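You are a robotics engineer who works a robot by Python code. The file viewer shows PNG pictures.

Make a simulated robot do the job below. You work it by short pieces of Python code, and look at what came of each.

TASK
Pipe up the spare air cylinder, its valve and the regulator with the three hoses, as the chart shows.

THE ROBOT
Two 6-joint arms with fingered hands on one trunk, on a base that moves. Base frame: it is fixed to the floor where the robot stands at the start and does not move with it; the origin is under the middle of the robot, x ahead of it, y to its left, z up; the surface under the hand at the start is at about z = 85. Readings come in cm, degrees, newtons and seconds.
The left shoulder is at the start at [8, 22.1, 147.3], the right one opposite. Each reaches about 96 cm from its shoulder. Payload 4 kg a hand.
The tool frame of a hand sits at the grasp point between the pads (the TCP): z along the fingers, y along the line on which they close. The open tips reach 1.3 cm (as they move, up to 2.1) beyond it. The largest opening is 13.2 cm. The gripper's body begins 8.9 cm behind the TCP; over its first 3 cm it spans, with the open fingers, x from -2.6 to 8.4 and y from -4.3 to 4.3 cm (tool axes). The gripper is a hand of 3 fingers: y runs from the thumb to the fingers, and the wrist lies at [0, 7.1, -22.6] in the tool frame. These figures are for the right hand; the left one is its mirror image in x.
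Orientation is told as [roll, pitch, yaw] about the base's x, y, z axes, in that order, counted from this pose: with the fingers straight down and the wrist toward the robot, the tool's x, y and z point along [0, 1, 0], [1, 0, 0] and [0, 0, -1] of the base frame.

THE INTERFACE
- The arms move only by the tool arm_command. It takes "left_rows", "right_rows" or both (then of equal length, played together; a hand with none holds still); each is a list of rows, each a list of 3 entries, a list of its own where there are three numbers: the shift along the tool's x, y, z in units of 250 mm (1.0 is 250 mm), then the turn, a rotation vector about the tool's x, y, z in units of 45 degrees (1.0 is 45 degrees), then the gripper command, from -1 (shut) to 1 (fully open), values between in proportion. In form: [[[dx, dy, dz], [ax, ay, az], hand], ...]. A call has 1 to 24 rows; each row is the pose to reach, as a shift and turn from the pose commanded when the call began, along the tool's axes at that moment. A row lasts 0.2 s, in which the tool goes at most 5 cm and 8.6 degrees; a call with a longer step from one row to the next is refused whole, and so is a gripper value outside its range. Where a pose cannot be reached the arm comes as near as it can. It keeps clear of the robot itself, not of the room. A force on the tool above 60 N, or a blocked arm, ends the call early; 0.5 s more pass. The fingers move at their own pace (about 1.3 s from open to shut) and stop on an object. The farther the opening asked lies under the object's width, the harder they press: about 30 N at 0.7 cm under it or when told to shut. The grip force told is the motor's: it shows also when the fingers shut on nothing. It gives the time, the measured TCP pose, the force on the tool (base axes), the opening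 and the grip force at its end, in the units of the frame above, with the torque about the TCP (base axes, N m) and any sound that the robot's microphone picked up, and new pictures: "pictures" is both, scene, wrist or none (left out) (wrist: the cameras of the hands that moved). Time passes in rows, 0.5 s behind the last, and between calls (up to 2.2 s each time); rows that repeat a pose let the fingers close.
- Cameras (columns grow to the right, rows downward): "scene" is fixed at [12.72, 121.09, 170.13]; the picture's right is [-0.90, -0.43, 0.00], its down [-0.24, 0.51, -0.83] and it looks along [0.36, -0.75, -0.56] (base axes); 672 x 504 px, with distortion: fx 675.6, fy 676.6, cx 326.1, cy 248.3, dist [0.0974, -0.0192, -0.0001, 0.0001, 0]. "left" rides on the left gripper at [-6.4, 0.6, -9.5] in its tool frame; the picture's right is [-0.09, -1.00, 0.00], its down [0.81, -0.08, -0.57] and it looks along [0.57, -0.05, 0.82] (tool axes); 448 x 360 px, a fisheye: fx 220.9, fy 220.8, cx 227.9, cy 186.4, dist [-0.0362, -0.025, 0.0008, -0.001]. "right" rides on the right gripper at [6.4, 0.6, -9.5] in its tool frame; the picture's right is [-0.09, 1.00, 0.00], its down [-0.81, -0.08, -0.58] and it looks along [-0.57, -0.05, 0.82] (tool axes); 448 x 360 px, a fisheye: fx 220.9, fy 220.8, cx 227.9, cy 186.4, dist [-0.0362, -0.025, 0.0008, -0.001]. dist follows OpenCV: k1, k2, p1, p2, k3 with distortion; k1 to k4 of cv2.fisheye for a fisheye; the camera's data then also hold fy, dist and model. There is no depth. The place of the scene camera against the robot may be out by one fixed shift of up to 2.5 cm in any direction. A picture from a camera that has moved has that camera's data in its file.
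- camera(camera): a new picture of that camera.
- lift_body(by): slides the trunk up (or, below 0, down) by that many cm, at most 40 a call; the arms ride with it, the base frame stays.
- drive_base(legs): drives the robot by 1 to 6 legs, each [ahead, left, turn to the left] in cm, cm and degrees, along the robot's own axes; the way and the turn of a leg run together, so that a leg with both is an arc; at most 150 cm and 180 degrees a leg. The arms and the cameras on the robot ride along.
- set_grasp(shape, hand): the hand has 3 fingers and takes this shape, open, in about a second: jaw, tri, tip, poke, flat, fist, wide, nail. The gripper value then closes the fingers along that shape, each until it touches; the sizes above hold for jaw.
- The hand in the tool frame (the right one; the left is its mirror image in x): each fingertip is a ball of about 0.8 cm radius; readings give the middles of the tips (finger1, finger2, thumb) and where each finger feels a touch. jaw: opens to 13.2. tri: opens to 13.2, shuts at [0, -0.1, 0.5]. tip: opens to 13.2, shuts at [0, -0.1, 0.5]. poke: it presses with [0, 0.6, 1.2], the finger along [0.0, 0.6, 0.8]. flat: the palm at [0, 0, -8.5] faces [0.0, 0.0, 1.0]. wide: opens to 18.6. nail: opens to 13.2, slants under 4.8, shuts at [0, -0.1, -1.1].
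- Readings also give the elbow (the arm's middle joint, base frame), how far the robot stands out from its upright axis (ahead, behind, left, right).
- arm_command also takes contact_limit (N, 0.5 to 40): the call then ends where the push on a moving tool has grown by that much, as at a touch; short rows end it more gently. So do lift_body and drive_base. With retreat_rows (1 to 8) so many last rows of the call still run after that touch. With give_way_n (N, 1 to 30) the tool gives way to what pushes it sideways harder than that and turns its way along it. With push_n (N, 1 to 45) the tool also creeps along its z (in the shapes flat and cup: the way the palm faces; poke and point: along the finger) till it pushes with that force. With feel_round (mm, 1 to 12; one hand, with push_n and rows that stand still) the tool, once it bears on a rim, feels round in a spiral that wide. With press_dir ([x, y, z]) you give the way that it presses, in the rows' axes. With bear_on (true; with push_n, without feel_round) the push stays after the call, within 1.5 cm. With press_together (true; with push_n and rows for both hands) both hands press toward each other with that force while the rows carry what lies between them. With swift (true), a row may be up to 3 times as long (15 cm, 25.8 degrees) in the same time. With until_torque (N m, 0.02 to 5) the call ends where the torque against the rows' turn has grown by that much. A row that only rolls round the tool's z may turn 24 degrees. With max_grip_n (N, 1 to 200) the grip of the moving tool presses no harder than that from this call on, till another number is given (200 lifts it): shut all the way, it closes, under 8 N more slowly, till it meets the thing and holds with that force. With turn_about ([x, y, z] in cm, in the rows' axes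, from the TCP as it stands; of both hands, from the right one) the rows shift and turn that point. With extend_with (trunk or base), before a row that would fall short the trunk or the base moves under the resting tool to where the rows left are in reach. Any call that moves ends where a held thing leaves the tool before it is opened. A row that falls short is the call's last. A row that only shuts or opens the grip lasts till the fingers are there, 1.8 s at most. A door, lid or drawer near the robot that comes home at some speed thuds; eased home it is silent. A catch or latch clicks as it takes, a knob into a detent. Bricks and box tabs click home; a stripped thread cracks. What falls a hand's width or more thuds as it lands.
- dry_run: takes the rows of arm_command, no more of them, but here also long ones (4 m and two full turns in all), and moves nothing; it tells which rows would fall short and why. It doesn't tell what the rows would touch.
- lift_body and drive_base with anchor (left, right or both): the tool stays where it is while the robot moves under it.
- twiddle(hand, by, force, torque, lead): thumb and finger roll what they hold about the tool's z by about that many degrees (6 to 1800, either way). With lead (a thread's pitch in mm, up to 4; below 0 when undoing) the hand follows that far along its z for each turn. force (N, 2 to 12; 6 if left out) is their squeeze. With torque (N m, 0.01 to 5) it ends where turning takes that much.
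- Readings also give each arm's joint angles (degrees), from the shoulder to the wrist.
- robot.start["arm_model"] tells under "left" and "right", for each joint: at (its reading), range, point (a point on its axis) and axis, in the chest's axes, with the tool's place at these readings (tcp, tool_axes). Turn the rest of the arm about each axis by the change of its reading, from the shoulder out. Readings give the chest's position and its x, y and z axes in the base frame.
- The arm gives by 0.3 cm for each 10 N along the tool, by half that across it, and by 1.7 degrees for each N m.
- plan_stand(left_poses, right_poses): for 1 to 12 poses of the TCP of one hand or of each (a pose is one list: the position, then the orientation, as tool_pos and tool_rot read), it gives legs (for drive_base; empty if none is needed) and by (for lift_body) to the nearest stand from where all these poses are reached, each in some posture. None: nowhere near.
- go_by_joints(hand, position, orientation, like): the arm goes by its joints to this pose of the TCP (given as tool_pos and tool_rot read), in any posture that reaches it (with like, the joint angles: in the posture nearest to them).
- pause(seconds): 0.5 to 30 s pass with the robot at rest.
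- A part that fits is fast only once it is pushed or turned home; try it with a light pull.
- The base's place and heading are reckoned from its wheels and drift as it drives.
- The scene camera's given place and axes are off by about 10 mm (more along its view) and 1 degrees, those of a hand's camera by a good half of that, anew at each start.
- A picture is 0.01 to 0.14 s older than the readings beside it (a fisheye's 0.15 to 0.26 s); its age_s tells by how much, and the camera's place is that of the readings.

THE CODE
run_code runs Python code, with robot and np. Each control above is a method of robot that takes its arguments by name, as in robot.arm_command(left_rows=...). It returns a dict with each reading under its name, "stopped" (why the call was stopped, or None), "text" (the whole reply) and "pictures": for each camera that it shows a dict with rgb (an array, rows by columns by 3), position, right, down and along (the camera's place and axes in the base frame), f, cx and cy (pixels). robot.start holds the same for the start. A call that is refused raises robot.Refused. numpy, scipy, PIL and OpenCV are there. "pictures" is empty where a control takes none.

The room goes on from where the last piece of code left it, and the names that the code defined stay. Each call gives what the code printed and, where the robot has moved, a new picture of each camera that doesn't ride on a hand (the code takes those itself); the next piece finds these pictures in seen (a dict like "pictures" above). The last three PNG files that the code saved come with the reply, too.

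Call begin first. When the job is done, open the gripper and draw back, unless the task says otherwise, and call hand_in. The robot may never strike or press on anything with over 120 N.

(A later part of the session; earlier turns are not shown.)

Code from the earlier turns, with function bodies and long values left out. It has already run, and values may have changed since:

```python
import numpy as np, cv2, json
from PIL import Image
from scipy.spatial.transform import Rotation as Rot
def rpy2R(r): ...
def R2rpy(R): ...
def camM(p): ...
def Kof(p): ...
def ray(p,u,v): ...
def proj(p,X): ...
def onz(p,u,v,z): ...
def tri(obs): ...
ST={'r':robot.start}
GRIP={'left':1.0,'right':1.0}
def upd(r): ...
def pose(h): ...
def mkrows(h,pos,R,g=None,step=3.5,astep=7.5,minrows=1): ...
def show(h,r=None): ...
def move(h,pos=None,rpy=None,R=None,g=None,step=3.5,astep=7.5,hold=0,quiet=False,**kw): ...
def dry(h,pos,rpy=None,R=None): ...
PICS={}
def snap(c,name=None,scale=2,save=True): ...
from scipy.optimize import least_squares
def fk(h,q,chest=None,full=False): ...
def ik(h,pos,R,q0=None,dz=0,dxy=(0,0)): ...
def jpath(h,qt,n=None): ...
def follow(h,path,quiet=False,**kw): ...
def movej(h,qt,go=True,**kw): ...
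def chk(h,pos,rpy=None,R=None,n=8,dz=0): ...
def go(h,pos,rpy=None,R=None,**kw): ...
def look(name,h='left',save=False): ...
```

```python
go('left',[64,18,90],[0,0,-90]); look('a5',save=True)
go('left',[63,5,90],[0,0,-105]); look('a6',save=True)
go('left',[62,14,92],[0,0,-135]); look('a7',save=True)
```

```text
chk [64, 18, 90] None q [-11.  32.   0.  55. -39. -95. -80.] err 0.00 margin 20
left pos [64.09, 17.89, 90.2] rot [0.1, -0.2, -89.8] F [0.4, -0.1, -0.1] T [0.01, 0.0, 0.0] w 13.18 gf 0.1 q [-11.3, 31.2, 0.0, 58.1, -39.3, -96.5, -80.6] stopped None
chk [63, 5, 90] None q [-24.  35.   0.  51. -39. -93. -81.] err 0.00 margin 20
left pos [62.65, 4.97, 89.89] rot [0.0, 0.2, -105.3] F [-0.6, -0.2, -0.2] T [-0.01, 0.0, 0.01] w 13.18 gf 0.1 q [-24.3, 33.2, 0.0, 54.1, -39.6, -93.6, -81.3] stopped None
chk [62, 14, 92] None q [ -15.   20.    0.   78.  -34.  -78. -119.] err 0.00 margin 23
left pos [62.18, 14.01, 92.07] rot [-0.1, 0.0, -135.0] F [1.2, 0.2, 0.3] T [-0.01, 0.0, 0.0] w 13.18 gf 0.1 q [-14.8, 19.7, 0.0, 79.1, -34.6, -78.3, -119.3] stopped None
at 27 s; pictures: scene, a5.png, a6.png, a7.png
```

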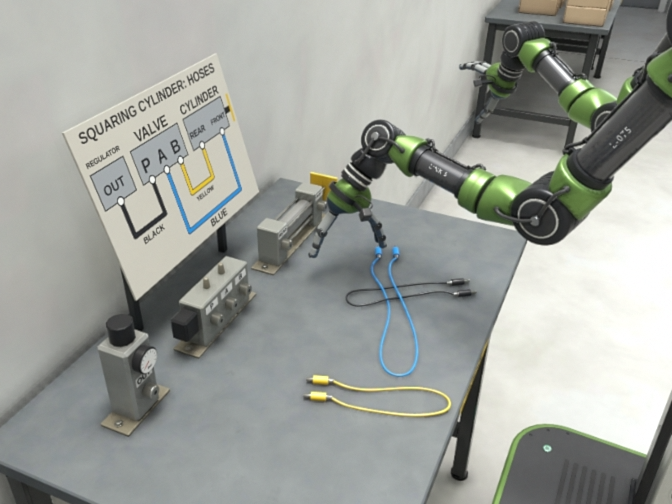

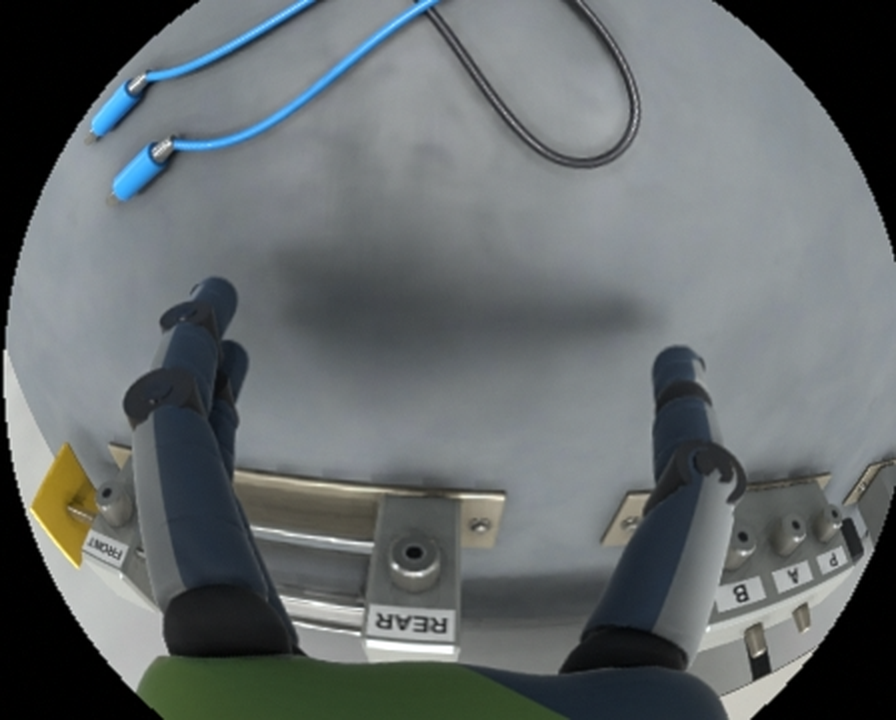

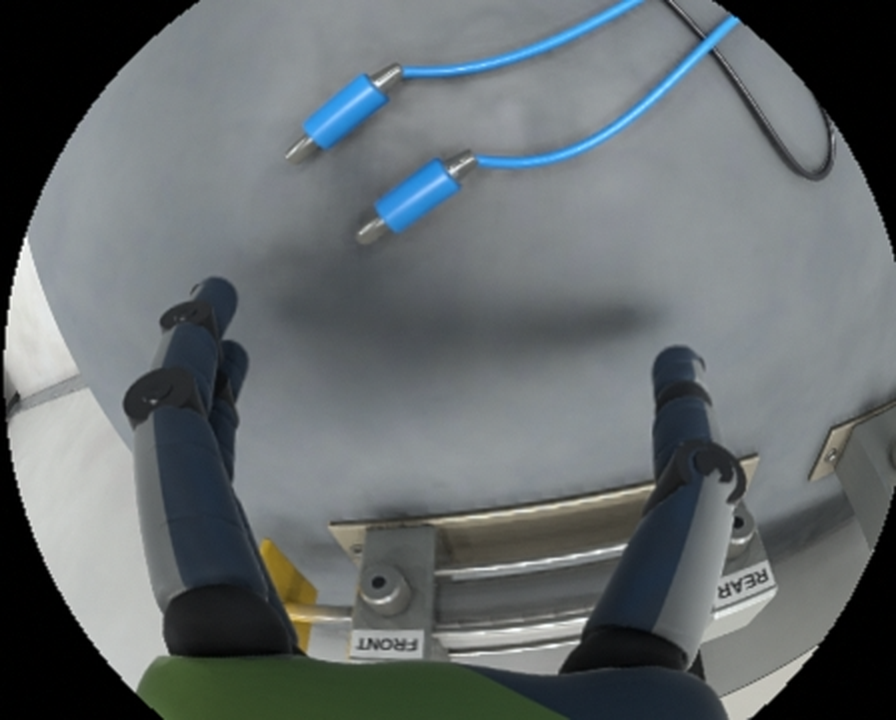

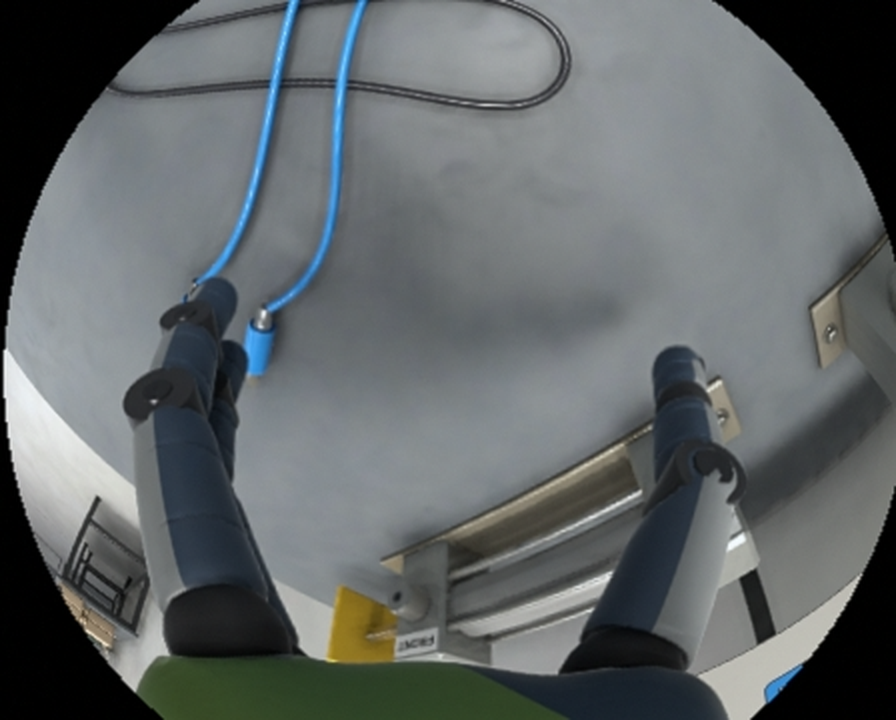

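```python
go('left',[62,41,92],[0,0,-125]); look('a8',save=True)
go('left',[63,36,92],[0,-5,-55]); look('a9',save=True)
go('left',[64,38,91],[0,0,-90])
go('left',[64,38,91],R=Rot.from_euler('y',-25,degrees=True).as_matrix()@rpy2R([0,0,-90])); look('a10',save=True)
```

```text
chk [62, 41, 92] None q [  15.   22.    0.   75.  -27.  -67. -136.] err 0.00 margin 36
left pos [62.1, 40.99, 91.83] rot [0.3, 0.1, -125.3] F [1.0, 1.1, 0.1] T [0.01, 0.01, -0.01] w 13.18 gf 0.0 q [14.9, 20.9, 0.0, 77.1, -26.3, -67.2, -136.5] stopped None
chk [63, 36, 92] None q [  10.   35.    0.   54.  -32. -104.  -69.] err 0.00 margin 11
left pos [63.0, 36.07, 92.17] rot [-0.1, -4.9, -54.9] F [-0.6, -0.6, -0.2] T [0.05, 0.02, 0.01] w 13.18 gf 0.1 q [9.7, 34.2, 0.0, 57.1, -32.5, -105.3, -69.5] stopped None
chk [64, 38, 91] None q [  9.  31.   0.  59. -40. -84. -97.] err 0.00 margin 13
left pos [64.02, 38.01, 90.98] rot [0.1, 0.2, -89.8] F [0.8, 0.1, 0.2] T [0.0, -0.01, 0.01] w 13.18 gf 0.0 q [9.0, 30.2, 0.0, 60.9, -39.7, -85.1, -97.4] stopped None
chk [64, 38, 91] None q [ 11.  15.   0.  81. -38. -68. -86.] err 0.00 margin 32
left pos [63.84, 38.03, 90.9] rot [24.8, -0.2, -89.8] F [-0.7, -0.3, 0.7] T [0.01, 0.02, 0.01] w 13.18 gf 0.0 q [11.0, 13.8, 0.0, 82.2, -37.5, -68.8, -86.2] stopped None
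at 37 s; pictures: scene, a8.png, a9.png, a10.png
```

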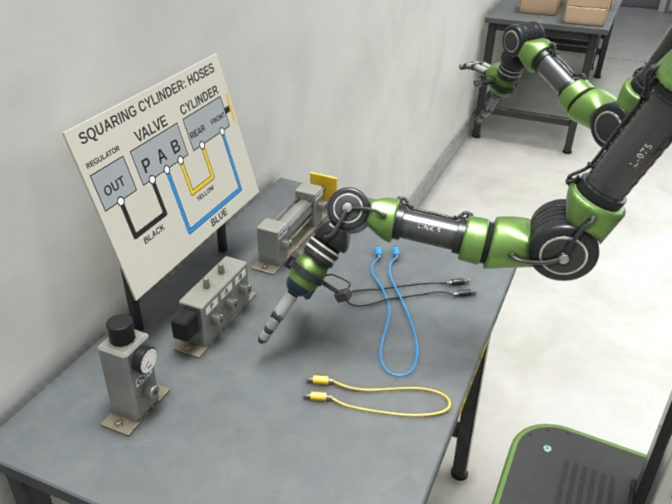

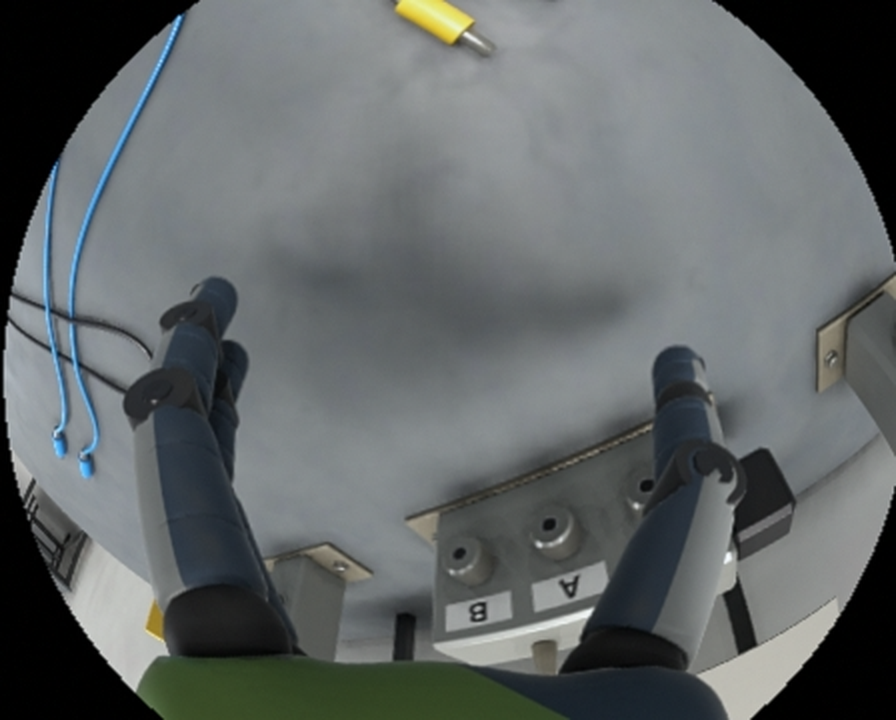

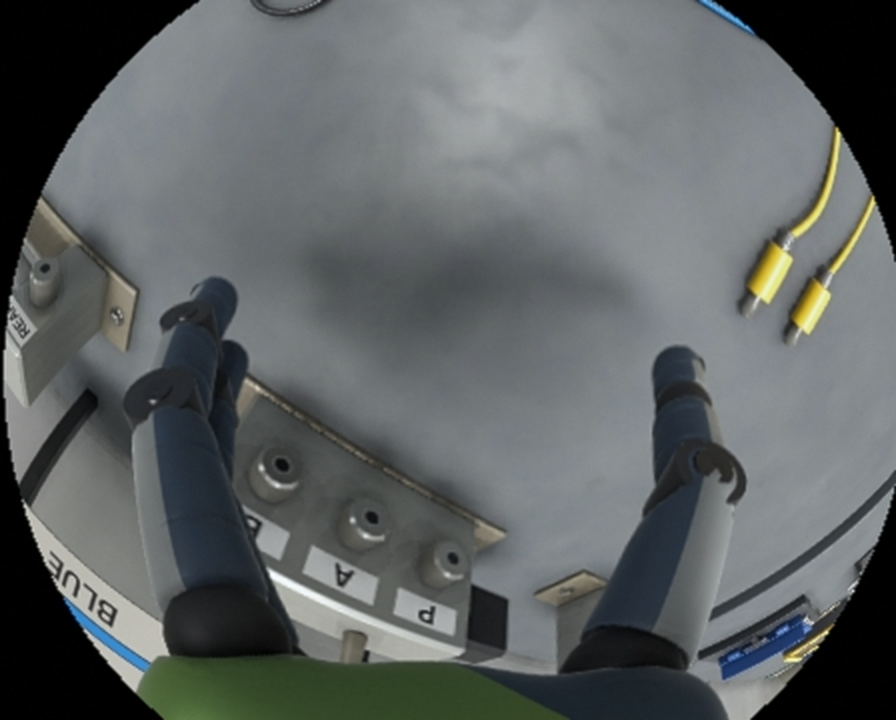

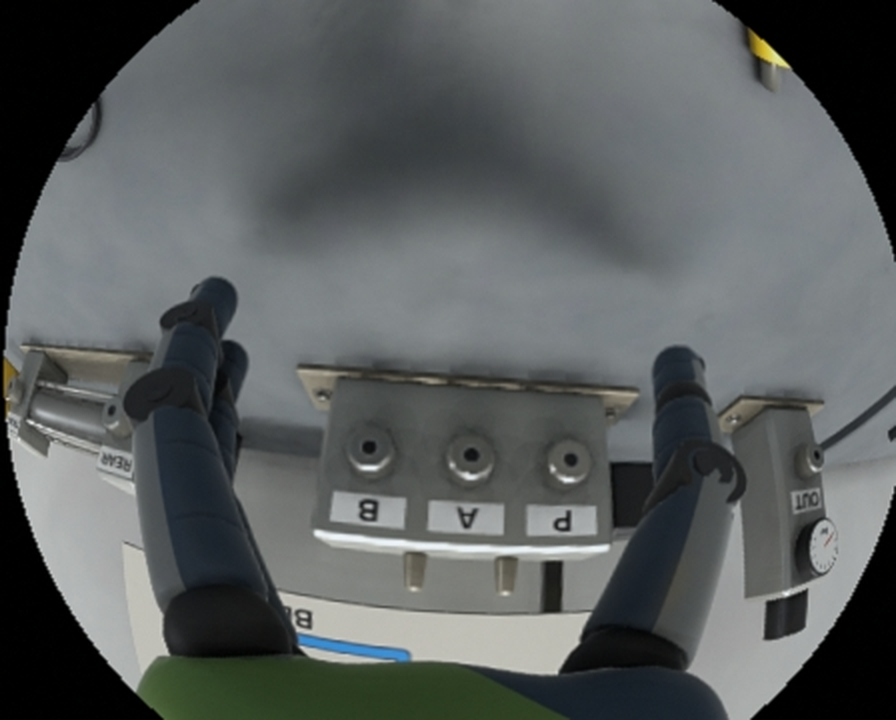

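```python
def h2(u,v): return (u+.5)/2-.5,(v+.5)/2-.5
def darkc(p,u,v,rad=5):
    g=p['rgb'].astype(float).mean(2); s=6
    for it in range(3):
        pt=cv2.getRectSubPix(g.astype(np.float32),(2*rad+5,2*rad+5),(float(u),float(v)))
        pt=cv2.resize(pt,None,fx=s,fy=s,interpolation=cv2.INTER_CUBIC); n=pt.shape[0]; c=(n-1)/2
        yy,xx=np.mgrid[:n,:n]; m=np.hypot(xx-c,yy-c)<rad*s*1.15
        lo=pt[np.hypot(xx-c,yy-c)<2*s].min(); hi=np.percentile(pt[m],80); b=((pt<(lo+hi)/2)&m).astype(np.uint8)
        k,lab,stt,cen=cv2.connectedComponentsWithStats(b)
        i=1+np.argmin(np.hypot(cen[1:,0]-c,cen[1:,1]-c)-0.01*stt[1:,4])
        u+= (cen[i,0]-c)/s; v+=(cen[i,1]-c)/s
    return u,v
raw={'a1':dict(B=(374,469),A=(464,475),P=(553,478),OUT=(790,470)),
'a2':dict(B=(403,524),A=(529,529),REAR=(88,465)),
'a3':dict(A=(304,590),P=(403,602),OUT=(736,580)),
'a4':dict(B=(605,574),P=(750,553),FRONT=(49,487)),
'a5':dict(REAR=(413,552),FRONT=(106,493),B=(745,538),A=(796,526)),
'a6':dict(FRONT=(378,583),REAR=(738,523)),
'a7':dict(FRONT=(396,598)),
'a8':dict(B=(459,554),A=(549,524),P=(646,486)),
'a9':dict(B=(282,465),A=(372,517),P=(453,558),REAR=(45,268)),
'a10':dict(B=(370,447),A=(471,455),P=(570,459),OUT=(818,455))}
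OBS=[]
for k,d in raw.items():
    for n,uv in d.items():
        u,v=h2(*uv); u2,v2=darkc(PICS[k],u,v,5 if n in 'BAP' or k in('a5','a6') else 3)
        if np.hypot(u2-u,v2-v)>1.2: print('moved',k,n,u2-u,v2-v); u2,v2=u,v
        OBS.append((k,n,u2,v2))
scr={'a1':dict(s1=(328,456)),'a2':dict(s1=(336,492),s3=(776,492)),'a4':dict(s1=(502,545),s2=(343,536)),'a5':dict(s2=(480,526),s1=(629,526)),'a7':dict(s1=(831,334),s2=(722,417)),'a8':dict(s3=(832,359),s2=(340,567)),'a9':dict(s2=(117,316),s3=(566,592)),'a10':dict(s1=(323,397),s3=(735,418))}
for k,d in scr.items():
    for n,uv in d.items(): OBS.append((k,n,*h2(*uv)))
for k in raw:
    p=PICS[k]; print(k,p['tR'].T@(p['position']-p['tp']),(p['tR'].T@camM(p)).T.ravel().round(3))
def corr(p,c):
    q=dict(p); M=camM(p)@Rot.from_rotvec(np.radians(c[3:6])).as_matrix()
    q['position']=p['position']+p['tR']@c[:3]; q['right'],q['down'],q['along']=M.T; return q
names=sorted(set(o[1] for o in OBS))
X0=np.array([tri([(PICS[k],u,v) for k,n,u,v in OBS if n==m])[0] for m in names])
print(dict(zip(names,X0)))
def res(x):
    c=x[:6];X=x[6:].reshape(-1,3);r=[]
    for k,n,u,v in OBS:
        r+=list((proj(corr(PICS[k],c),X[names.index(n)])[0]-[u,v])*(0.5 if n[0]=='s' else 1))
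    return np.r_[r,c[:3]/0.5*0.5,c[3:]/0.6*0.5]
x0=np.r_[np.zeros(6),X0.ravel()]; print('rms0',np.sqrt(np.mean(res(x0)**2)))
s=least_squares(res,x0); print('rms',np.sqrt(np.mean(s.fun**2)),s.x[:6]); 
cov=np.linalg.inv(s.jac.T@s.jac)*np.mean(s.fun**2); print('sd',np.sqrt(np.diag(cov))[:12])
CAL=s.x[:6]; PT=dict(zip(names,s.x[6:].reshape(-1,3))); print(PT)
for o,r in zip(OBS,s.fun[:-6].reshape(-1,2)): print(o[:2],r,end=';')
```

```text
moved a5 B -1.2462701238362115 -0.8321222057491582
a1 [-6.44  0.58 -9.45] [-0.09 -1.    0.    0.81 -0.08 -0.58  0.57 -0.05  0.82]
a2 [-6.39  0.67 -9.79] [-0.09 -1.    0.    0.81 -0.08 -0.57  0.57 -0.05  0.82]
a3 [-6.27  0.46 -9.57] [-0.09 -1.   -0.    0.81 -0.08 -0.58  0.57 -0.06  0.82]
a4 [-6.43  0.67 -9.71] [-0.09 -1.    0.    0.82 -0.08 -0.57  0.57 -0.05  0.82]
a5 [-6.47  0.62 -9.58] [-0.09 -1.   -0.    0.81 -0.07 -0.57  0.57 -0.05  0.82]
a6 [-6.37  0.54 -9.63] [-0.09 -1.    0.    0.81 -0.07 -0.57  0.57 -0.05  0.82]
a7 [-6.47  0.53 -9.61] [-0.09 -1.   -0.    0.81 -0.07 -0.58  0.57 -0.05  0.82]
a8 [-6.44  0.6  -9.67] [-0.09 -1.   -0.    0.81 -0.08 -0.57  0.57 -0.05  0.82]
a9 [-6.46  0.58 -9.62] [-0.1  -1.   -0.    0.81 -0.08 -0.58  0.57 -0.06  0.82]
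a10 [-6.37  0.61 -9.7 ] [-0.09 -1.    0.    0.81 -0.08 -0.58  0.57 -0.05  0.82]
{'A': array([73.73, 39.58, 89.68]), 'B': array([73.75, 34.59, 89.75]), 'FRONT': array([75.17, -1.25, 89.21]), 'OUT': array([72.74, 63.46, 90.03]), 'P': array([73.52, 44.51, 89.72]), 'REAR': array([74.59, 17.09, 89.51]), 's1': array([78.68, 30.46, 84.79]), 's2': array([78.9 , 20.77, 84.66]), 's3': array([77.8 , 59.92, 85.02])}
rms0 1.0067633411654668
rms 0.4394995287549018 [-0.65 -0.41 -0.76 -1.13 -0.6  -0.34]
sd [0.05 0.06 0.1  0.16 0.12 0.07 0.05 0.05 0.1  0.05 0.05 0.1 ]
{'A': array([73.52, 39.88, 90.58]), 'B': array([73.55, 34.85, 90.64]), 'FRONT': array([74.66, -0.75, 90.61]), 'OUT': array([72.81, 64.38, 90.56]), 'P': array([73.35, 44.89, 90.58]), 'REAR': array([74.03, 17.33, 90.67]), 's1': array([78.4 , 30.64, 85.84]), 's2': array([78.55, 21.  , 85.91]), 's3': array([77.66, 60.39, 85.76])}
('a1', 'B') [-0.25  1.39];('a1', 'A') [0.44 1.43];('a1', 'P') [0.79 1.2 ];('a1', 'OUT') [0.84 0.23];('a2', 'B') [ 0.17 -0.22];('a2', 'A') [ 0.07 -0.15];('a2', 'REAR') [ 0.05 -0.2 ];('a3', 'A') [-0.84 -0.78];('a3', 'P') [-0.91 -0.72];('a3', 'OUT') [-0.49 -0.27];('a4', 'B') [0.43 0.25];('a4', 'P') [0.2  0.09];('a4', 'FRONT') [-0.03  0.23];('a5', 'REAR') [ 0.27 -0.03];('a5', 'FRONT') [0.08 0.09];('a5', 'B') [-0.58 -1.05];('a5', 'A') [ 0.06 -0.18];('a6', 'FRONT') [-0.04  0.04];('a6', 'REAR') [-0.21 -0.01];('a7', 'FRONT') [-0.18 -0.3 ];('a8', 'B') [-0.59  0.02];('a8', 'A') [ 0.08 -0.01];('a8', 'P') [ 0.18 -0.04];('a9', 'B') [ 0.11 -0.06];('a9', 'A') [-0.11 -0.22];('a9', 'P') [-0.13 -0.4 ];('a9', 'REAR') [-0.43  0.06];('a10', 'B') [ 0.23 -0.02];('a10', 'A') [ 0.42 -0.11];('a10', 'P') [ 0.26 -0.21];('a10', 'OUT') [-0.17 -0.04];('a1', 's1') [-0.23  0.65];('a2', 's1') [0.09 0.33];('a2', 's3') [-0.05 -0.14];('a4',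 's1') [-0.34  0.27];('a4', 's2') [0.36 0.13];('a5', 's2') [ 0.33 -0.09];('a5', 's1') [ 0.47 -0.52];('a7', 's1') [-0.04 -0.05];('a7', 's2') [-0.51  0.31];('a8', 's3') [0.37 0.03];('a8', 's2') [-0.13 -0.37];('a9', 's2') [-0.3   0.13];('a9', 's3') [ 0.09 -0.44];('a10', 's1') [-0.04 -0.67];('a10', 's3') [-0.26  0.29];
at 37 s; pictures: none, as the robot has not moved
```

```python
Mn=np.mean([PICS[k]['tR'].T@camM(PICS[k]) for k in raw],0); u_,_,v_=np.linalg.svd(Mn); Mn=u_@v_
Pn=np.mean([PICS[k]['tR'].T@(PICS[k]['position']-PICS[k]['tp']) for k in raw],0); print(Pn,Mn.round(4).tolist())
def fromtool(p):
    q=dict(p); q['position']=p['tp']+p['tR']@Pn; q['right'],q['down'],q['along']=(p['tR']@Mn).T; return q
def res2(x):
    c=x[:6];X=x[6:].reshape(-1,3);r=[]
    for k,n,u,v in OBS:
        r+=list((proj(corr(fromtool(PICS[k]),c),X[names.index(n)])[0]-[u,v])*(0.5 if n[0]=='s' else 1))
    return np.r_[r,c[:3]/0.5*0.5,c[3:]/0.6*0.5]
s2=least_squares(res2,x0); print('rms from tool',np.sqrt(np.mean(s2.fun**2)),s2.x[:6])
def toolcam(c=None,P=np.array([-6.4,0.6,-9.5])):
    c=CAL if c is None else c
    q=dict(PICS['a1']); q['position']=P; q['right'],q['down'],q['along']=Mn.T; q['tR']=np.eye(3); return corr(q,c)
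def draw(p,pts,name,cam=None,crop=None,scale=3,rad=None):
    cam=cam or p
    im=cv2.resize(p['rgb'],None,fx=scale,fy=scale,interpolation=cv2.INTER_CUBIC).copy()
    for X in pts:
        uv=proj(cam,X)[0]; c=tuple(int(round((a+.5)*scale-.5)) for a in uv)
        cv2.drawMarker(im,c,(255,0,0),cv2.MARKER_CROSS,9,1)
        if rad:
            d=np.array(X)-cam['position']; d/=np.linalg.norm(d); a=np.cross(d,[0.3,0.1,1]);a/=np.linalg.norm(a);b=np.cross(d,a)
            t=np.linspace(0,6.3,40); P=proj(cam,np.array(X)+rad*(np.outer(np.cos(t),a)+np.outer(np.sin(t),b)))
            cv2.polylines(im,[((P+.5)*scale-.5).round().astype(np.int32)],False,(255,0,0),1)
    if crop: im=im[crop[1]*scale:crop[3]*scale,crop[0]*scale:crop[2]*scale]
    Image.fromarray(im).save(name+'.png')
draw(PICS['a2'],PICS['a2']['tips'],'t1',toolcam(),rad=0.8,crop=(50,100,400,260))
draw(PICS['a2'],PICS['a2']['tips'],'t0',toolcam(np.zeros(6)),rad=0.8,crop=(50,100,400,260))
print(ST['r']['text'])
```

```text
[-6.41  0.59 -9.63] [[-0.093, 0.8144, 0.5728], [-0.9957, -0.076, -0.0535], [-0.0001, -0.5753, 0.818]]
rms from tool 0.3773152026845116 [-0.41 -0.46 -0.5  -0.6  -0.38 -0.54]
time: 37.0
left_tool_pos: [63.86, 38.03, 90.89]
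left_tool_rot: [24.8, -0.2, -89.8]
left_ft_force: [0.5, -0.5, -0.2]
left_mean force: [-0.13, -0.36, -0.11]
left_ft_torque: [-0.02, -0.02, 0.0]
left_gripper_width: 13.18
left_grip_force: 0.0
left_shape: jaw
left_fingertips: [[-1.19, 7.34, 0.44], [1.23, 7.34, 0.5], [-0.05, -7.56, 0.36]]
left_joint angles: [11.0, 13.8, 0.0, 82.3, -37.5, -68.7, -86.2]
left_elbow: [20.34, 24.23, 111.68]
right_tool_pos: [57.07, -56.29, 102.28]
right_tool_rot: [-0.6, -56.8, -34.6]
right_ft_force: [-0.7, 0.3, 0.0]
right_mean force: [-0.09, 0.12, -0.33]
right_ft_torque: [-0.01, 0.0, -0.01]
right_gripper_width: 13.17
right_grip_force: 0.1
right_shape: jaw
right_fingertips: [[1.22, 7.33, 0.44], [-1.16, 7.41, 0.5], [0.04, -7.52, 0.38]]
right_joint angles: [34.8, 11.9, 0.0, 100.2, -0.2, -95.0, 0.0]
right_elbow: [17.45, -28.53, 111.32]
trunk travel left (down, up): [-72.6, 11.4]
robot x, y, heading: [0.25, 0.07, 0.1]
stands out: [66.3, 29.0, 46.7, 61.0]
chest position: [0.34, -0.09, 147.21]
chest axes: [[1.0, 0.0, -0.0023], [0.0, 1.0, 0.0003], [0.0023, -0.0003, 1.0]]
at 37 s; pictures: t1.png, t0.png
```

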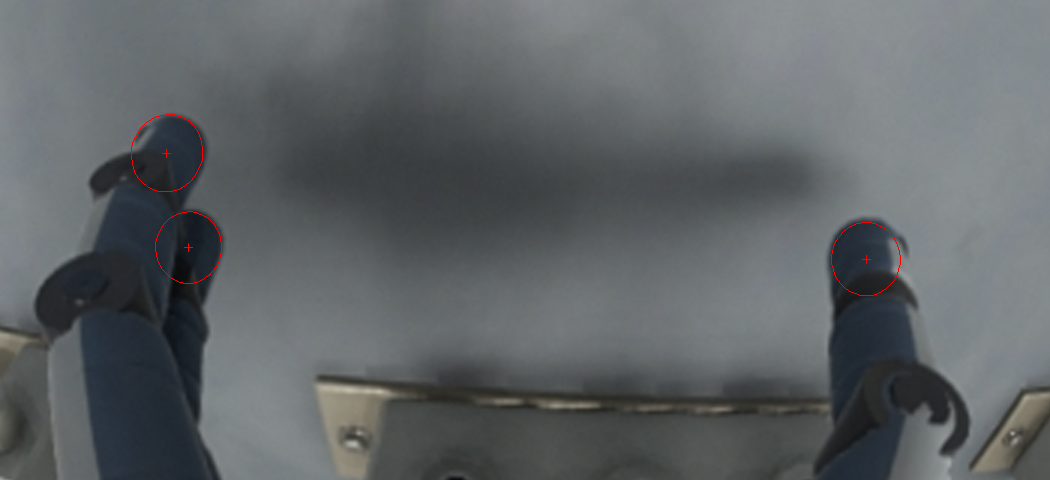

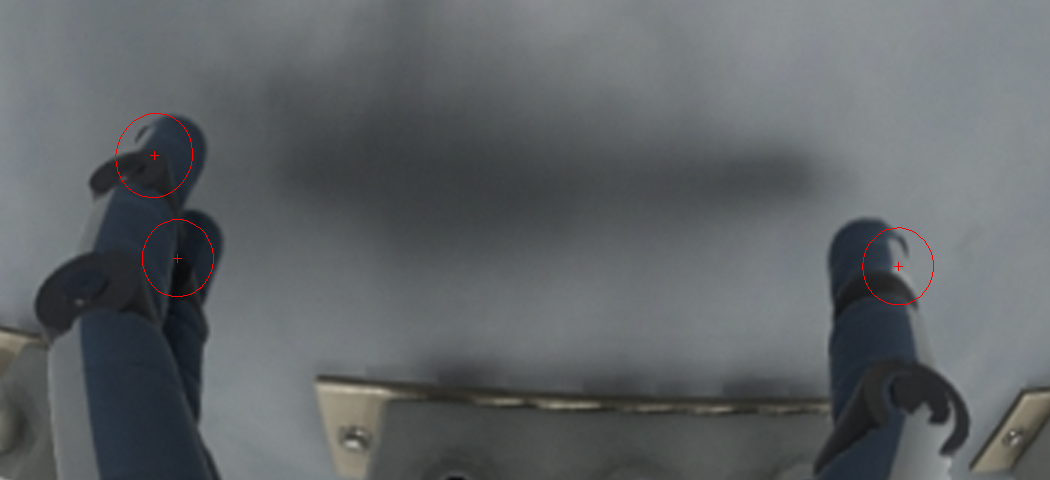

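```python
def fuse(p):
    R2=camM(p)@Mn.T
    R=p['tR']@Rot.from_rotvec(Rot.from_matrix(p['tR'].T@R2).as_rotvec()*0.5).as_matrix()
    t=(p['tp']+(p['position']-R2@Pn))/2
    return t,R
def cam(p,c=None):
    c=CAL if c is None else c
    t,R=fuse(p); q=dict(p); q['position']=t+R@(Pn+c[:3]); q['right'],q['down'],q['along']=(R@Mn@Rot.from_rotvec(np.radians(c[3:6])).as_matrix()).T
    return q
def tcam(c=None):
    c=CAL if c is None else c
    q=dict(PICS['a1']); q['position']=Pn+c[:3]; q['right'],q['down'],q['along']=(Mn@Rot.from_rotvec(np.radians(c[3:6])).as_matrix()).T; return q
ftobs=(np.array([[168,154],[189,246],[865,256]])+.5)/3-.5+[50,100]
def res3(x):
    c=x[:6];X=x[6:].reshape(-1,3);r=[]
    for k,n,u,v in OBS:
        r+=list((proj(cam(PICS[k],c),X[names.index(n)])[0]-[u,v])*(0.5 if n[0]=='s' else 1))
    return np.r_[r,((proj(tcam(c),PICS['a2']['tips'])-ftobs)*0.8).ravel(),c[:3]/0.5*0.4,c[3:]/0.6*0.4]
s3=least_squares(res3,x0); print(np.sqrt(np.mean(s3.fun**2)),s3.x[:6],s3.fun[-12:-6])
CAL=s3.x[:6]; PT=dict(zip(names,s3.x[6:].reshape(-1,3))); print(PT)
def T2(*obs): return tri([(cam(PICS[k]),*h2(u,v)) for k,u,v in obs])
print('y1 tip',T2(('a1',647,133),('a3',490,170),('a9',746,316),('a8',494,52)))
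print('y2 tip',T2(('a1',709,130),('a3',610,149),('a9',790,344)))
print('y1 tail',T2(('a1',629,46),('a3',453,31),('a9',793,234)))
print('b1 tip',T2(('a6',358,240),('a5',109,203),('a7',254,386)))
print('b1 tail',T2(('a6',474,160),('a5',174,145),('a7',266,308)))
def crop(k,box,name,s=6):
    im=Image.fromarray(PICS[k]['rgb']).crop(box); im.resize((im.width*s,im.height*s),Image.BICUBIC).save(name+'.png')
crop('a6',(130,20,260,130),'c1',8); crop('a2',(160,230,300,330),'c2',8); crop('a3',(200,0,330,100),'c3',8)
```

```text
0.3538283617942148 [-0.59 -0.41 -0.68 -0.94 -0.59 -0.35] [-0.34 -0.76 -0.25 -0.06 -0.    0.42]
{'A': array([73.49, 39.87, 90.46]), 'B': array([73.56, 34.87, 90.51]), 'FRONT': array([74.73, -0.77, 90.46]), 'OUT': array([72.93, 64.49, 90.38]), 'P': array([73.35, 44.86, 90.46]), 'REAR': array([74.06, 17.35, 90.54]), 's1': array([78.45, 30.67, 85.66]), 's2': array([78.57, 21.01, 85.78]), 's3': array([77.71, 60.41, 85.55])}
y1 tip (array([55.04, 46.79, 85.79]), [0.051552518127018665, 0.01688635893749906, 0.11265066223453195, 0.12213133045334565])
y2 tip (array([53.62, 50.29, 85.87]), [0.13211969217616773, 0.10701031836300359, 0.14626901940103954])
y1 tail (array([50.5 , 45.2 , 85.75]), [0.12495102932412477, 0.04223363957802892, 0.16519960063072897])
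b1 tip (array([60.15,  2.16, 85.54]), [0.11148832559055147, 0.0064735841226241835, 0.11707449201968288])
b1 tail (array([58.03,  6.65, 85.67]), [0.058239206724007474, 0.13231697643335413, 0.08730308588502614])
at 37 s; pictures: c1.png, c2.png, c3.png
```

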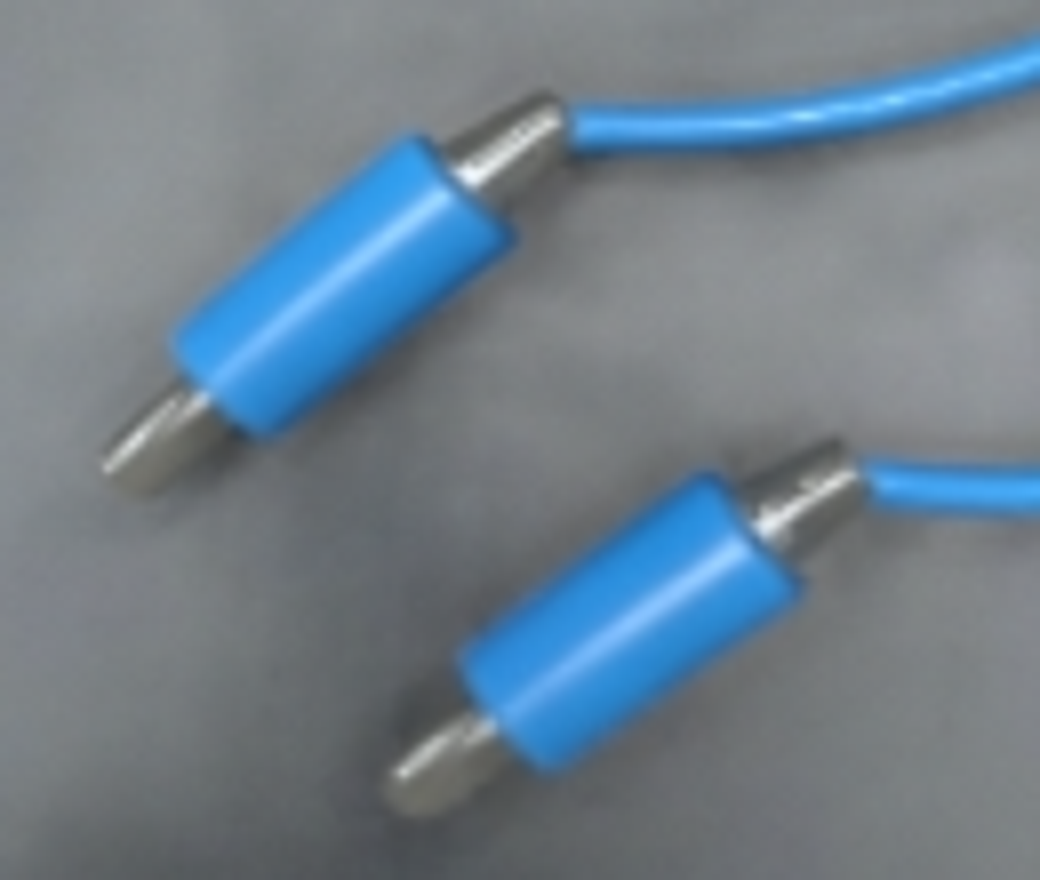

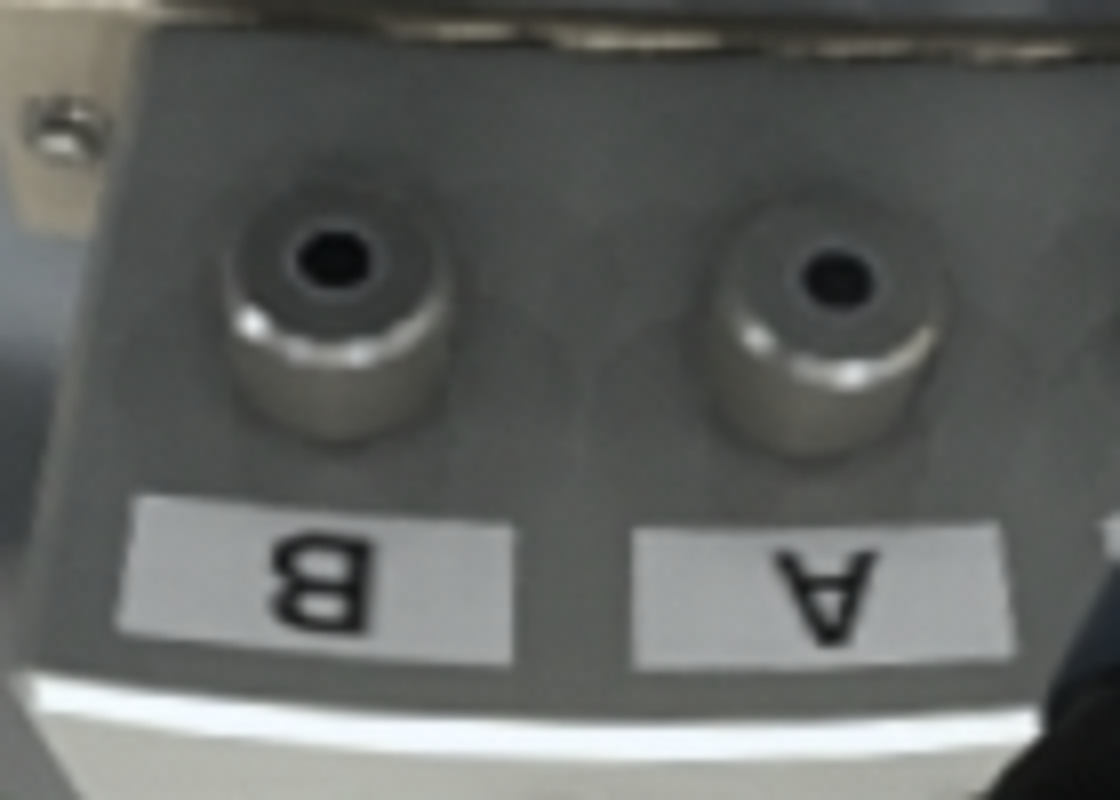

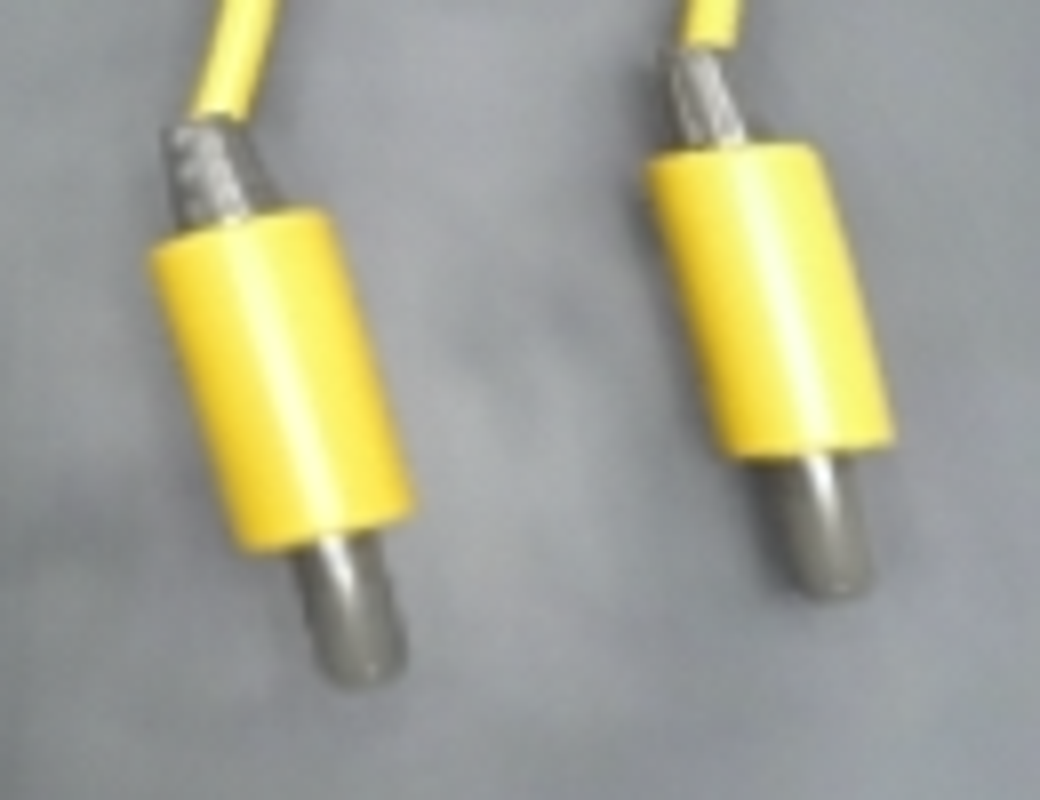

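```python
def cz(k,box,s,pts,z=85.7):
    return np.array([onz(cam(PICS[k]),box[0]+(u+.5)/s-.5,box[1]+(v+.5)/s-.5,z) for u,v in pts])
q=cz('a3',(200,0),8,[(150,255),(328,212),(418,515),(240,550),(363,690),(205,122),(300,580),(398,570)]); print(q)
n=np.linalg.norm
print('dia',n(q[0]-q[1]),n(q[2]-q[3]),'len',n(q[1]-q[2]),n(q[0]-q[3]),'stem',n(q[4]-(q[2]+q[3])/2),'tail',n(q[5]-(q[0]+q[1])/2),'stem dia',n(q[6]-q[7]))
go('left',[58,38,93],[0,0,-90])
for sh in ['tri','tip']:
    r=upd(robot.set_grasp(shape=sh,hand='left')); print(sh,r['left_fingertips'],r['left_gripper_width'])
    for g in [-0.5,-0.78]:
        r=move('left',g=g,quiet=True,hold=3); print(g,r['left_fingertips'],r['left_gripper_width'])
    look('sh_'+sh,save=True)
```

```text
[[51.71 44.87 85.7 ]
 [51.21 46.13 85.7 ]
 [53.65 47.05 85.7 ]
 [54.09 45.76 85.7 ]
 [55.13 46.81 85.7 ]
 [50.51 45.16 85.7 ]
 [54.29 46.23 85.7 ]
 [54.12 46.96 85.7 ]]
dia 1.3562883778238202 1.3715904287527922 len 2.608605984433066 2.5479594157504817 stem 1.3191308455997666 tail 1.0111244450781065 stem dia 0.7462666786551962
chk [58, 38, 93] None q [  10.   20.    0.   79.  -39.  -91. -104.] err 0.00 margin 24
left pos [58.15, 38.09, 92.92] rot [0.1, -0.1, -90.2] F [-0.3, 0.2, -0.4] T [0.03, 0.03, 0.01] w 13.18 gf 0.1 q [10.1, 19.7, 0.0, 80.7, -39.2, -91.2, -104.4] stopped None
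tri [[-1.19, 7.34, 0.44], [1.23, 7.34, 0.5], [-0.05, -7.56, 0.36]] 13.18
-0.5 [[-1.17, 2.47, 0.53], [1.16, 2.36, 0.46], [-0.05, -2.46, 0.36]] 3.15
-0.78 [[-1.21, 1.51, 0.49], [1.21, 1.48, 0.58], [-0.04, -1.63, 0.37]] 1.32
tip [[-1.2, 7.22, 0.58], [1.16, 7.23, 0.58], [-0.05, -7.31, 0.57]] 13.04
-0.5 [[-1.25, 2.36, 0.51], [1.23, 2.44, 0.48], [-0.02, -2.6, 0.44]] 3.23
-0.78 [[-1.23, 1.47, 0.47], [1.2, 1.46, 0.52], [0.03, -1.57, 0.39]] 1.46
at 50 s; pictures: scene, sh_tri.png, sh_tip.png
```

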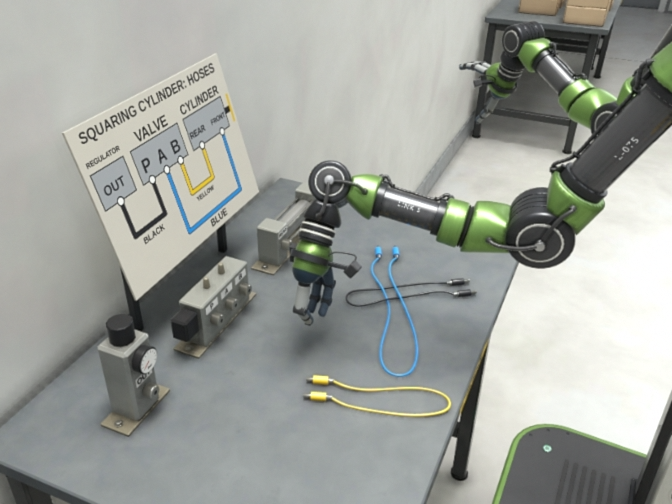

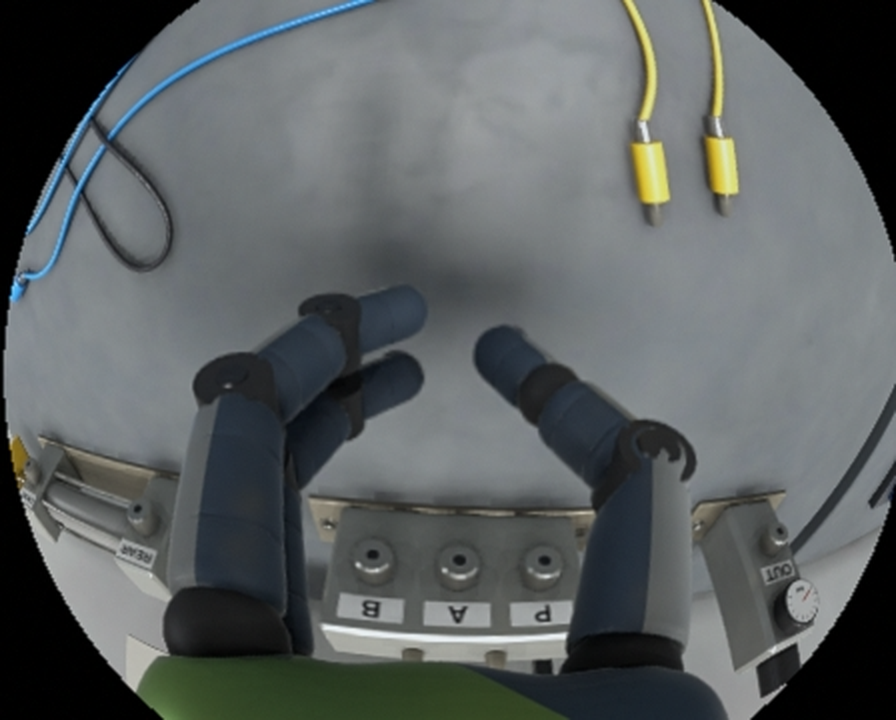

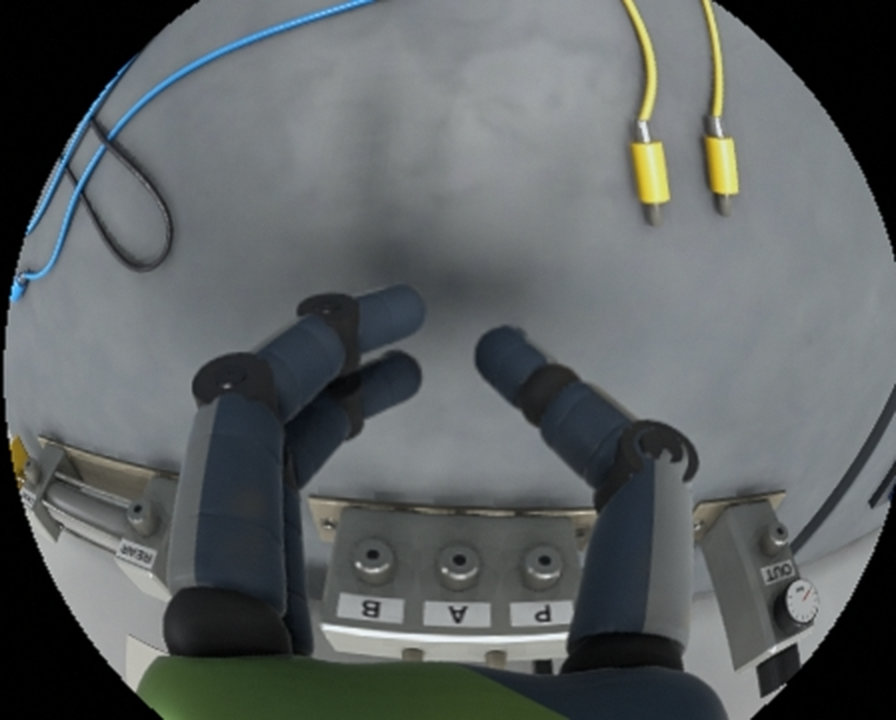

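```python
def gw(w): return float(np.clip(w/13.2*2-1,-1,1))
p=PICS['sh_tip']
def onplane(c,u,v,nrm,d):
    o,r=ray(c,u,v); nrm=np.array(nrm,float); return o+r*(d-o@nrm)/(r@nrm)
print([onplane(tcam(),*h2(u,v),[1,0,0],x) for u,v,x in[(330,310,-2.0),(232,378,-2.0),(548,385,-0.8),(650,452,-0.8)]])
upd(robot.set_grasp(shape='jaw',hand='left')); GRIP['left']=1.
def cmask(rgb,col):
    h=cv2.cvtColor(rgb,cv2.COLOR_RGB2HSV).astype(int)
    if col=='blue': return (h[...,0]>92)&(h[...,0]<112)&(h[...,1]>75)&(h[...,2]>135)
    if col=='yellow': return (h[...,0]>18)&(h[...,0]<36)&(h[...,1]>60)&(h[...,2]>130)
    if col=='black': return (h[...,2]<75)
def ortho(c,rgb,ctr,ex,ey,size=(8,8),res=0.0125):
    # picture resampled onto a plane: ex is up in the result, ey is left
    nx,ny=int(size[0]/res),int(size[1]/res)
    a=(nx/2-np.arange(nx)-.5)*res; b=(ny/2-np.arange(ny)-.5)*res
    X=np.array(ctr)+a[:,None,None]*np.array(ex)+b[None,:,None]*np.array(ey)
    uv=proj(c,X.reshape(-1,3)).reshape(nx,ny,2).astype(np.float32)
    return cv2.remap(rgb,uv[...,0],uv[...,1],cv2.INTER_CUBIC),X
def grid(im,ctr2,res,step=1.0):
    im=im.copy(); nx,ny=im.shape[:2]
    for a in np.arange(np.ceil((ctr2[0]-nx*res/2)/step)*step,ctr2[0]+nx*res/2,step):
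        r=int(round(nx/2-(a-ctr2[0])/res-.5))
        cv2.putText(im,'%g'%a,(2,r-2),0,0.45,(255,0,0),1)
        for b in np.arange(np.ceil((ctr2[1]-ny*res/2)/step)*step,ctr2[1]+ny*res/2,step):
            cc=int(round(ny/2-(b-ctr2[1])/res-.5)); cv2.drawMarker(im,(cc,r),(255,0,0),cv2.MARKER_CROSS,5,1)
            cv2.putText(im,'%g'%b,(cc+2,12),0,0.45,(255,0,0),1)
    return im
def findplug(k,guess,col,z=85.7,name='o1',yaw0=0):
    p=PICS[k]; im,X=ortho(cam(p),p['rgb'],[guess[0],guess[1],z],[1,0,0],[0,1,0],(9,9))
    m=cmask(im,col).astype(np.uint8); m=cv2.morphologyEx(m,cv2.MORPH_CLOSE,cv2.getStructuringElement(cv2.MORPH_ELLIPSE,(35,35)))
    m=cv2.morphologyEx(m,cv2.MORPH_OPEN,cv2.getStructuringElement(cv2.MORPH_ELLIPSE,(75,75)))
    n_,lab,stt,cen=cv2.connectedComponentsWithStats(m); i=1+np.argmin(np.hypot(cen[1:,0]-360,cen[1:,1]-360))
    P=X[lab==i][:,:2]; c=P.mean(0); w,V=np.linalg.eigh(np.cov(P.T)); d=V[:,1]
    if d@[np.cos(np.radians(yaw0)),np.sin(np.radians(yaw0))]<0: d=-d
    yaw=np.degrees(np.arctan2(d[1],d[0])); e=np.array([-d[1],d[0]])
    px=lambda Q:(int(360-(Q[1]-guess[1])/0.0125),int(360-(Q[0]-guess[0])/0.0125))
    im=grid(im,guess,0.0125)
    cv2.polylines(im,[np.array([px(c+a*d+b*e) for a,b in[(-1.3,.7),(1.3,.7),(1.3,.35),(2.6,.35),(2.6,-.35),(1.3,-.35),(1.3,-.7),(-1.3,-.7)]])],True,(255,0,255),1)
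    Image.fromarray(im).save(name+'.png'); print('plug',c,round(yaw,1),'size',np.ptp(P@d).round(2),np.ptp(P@e).round(2)); return c,yaw
c,yaw=findplug('a6',(59,4.4),'blue',yaw0=-65)
def gpose(c,yaw,back=0.65,z=86.3):
    d=np.array([np.cos(np.radians(yaw)),np.sin(np.radians(yaw))]); e=np.array([-d[1],d[0]])
    xy=np.array(c)-back*d-0.05*e
    return np.array([xy[0],xy[1],z]),rpy2R([0,0,yaw-90])
P_,R_=gpose(c,yaw,z=90)
go('left',[58,20,93],[0,0,-125]); go('left',P_,R=R_,g=gw(5)); look('b1',save=True)
c,yaw=findplug('b1',c,'blue',yaw0=-65,name='o2')
```

```text
[array([-2.  ,  2.85, -1.28]), array([-2.  ,  4.16, -4.18]), array([-0.8 , -2.52, -1.94]), array([-0.8 , -4.59, -4.11])]
plug [58.86  4.54] -64.1 size 2.83 1.44
chk [58, 20, 93] None q [ -10.   14.    0.   89.  -36.  -84. -118.] err 0.00 margin 25
left pos [57.91, 19.91, 93.16] rot [-0.2, 0.3, -125.1] F [-0.5, 0.7, -0.4] T [0.0, 0.04, 0.0] w 13.13 gf 0.0 q [-10.0, 12.9, 0.0, 90.4, -36.2, -84.8, -117.7] stopped None
chk [58.53  5.1  90.  ] None q [ -24.   16.    0.   80.  -31.  -71. -126.] err 0.00 margin 32
left pos [58.63, 5.1, 90.0] rot [0.1, -0.3, -153.7] F [-0.5, 0.5, -0.3] T [0.02, 0.0, 0.01] w 5.22 gf 3.8 q [-24.3, 15.8, 0.0, 81.2, -31.2, -71.8, -126.2] stopped None
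plug [59.09  4.23] -63.1 size 2.93 1.34
at 55 s; pictures: scene, o1.png, b1.png, o2.png
```

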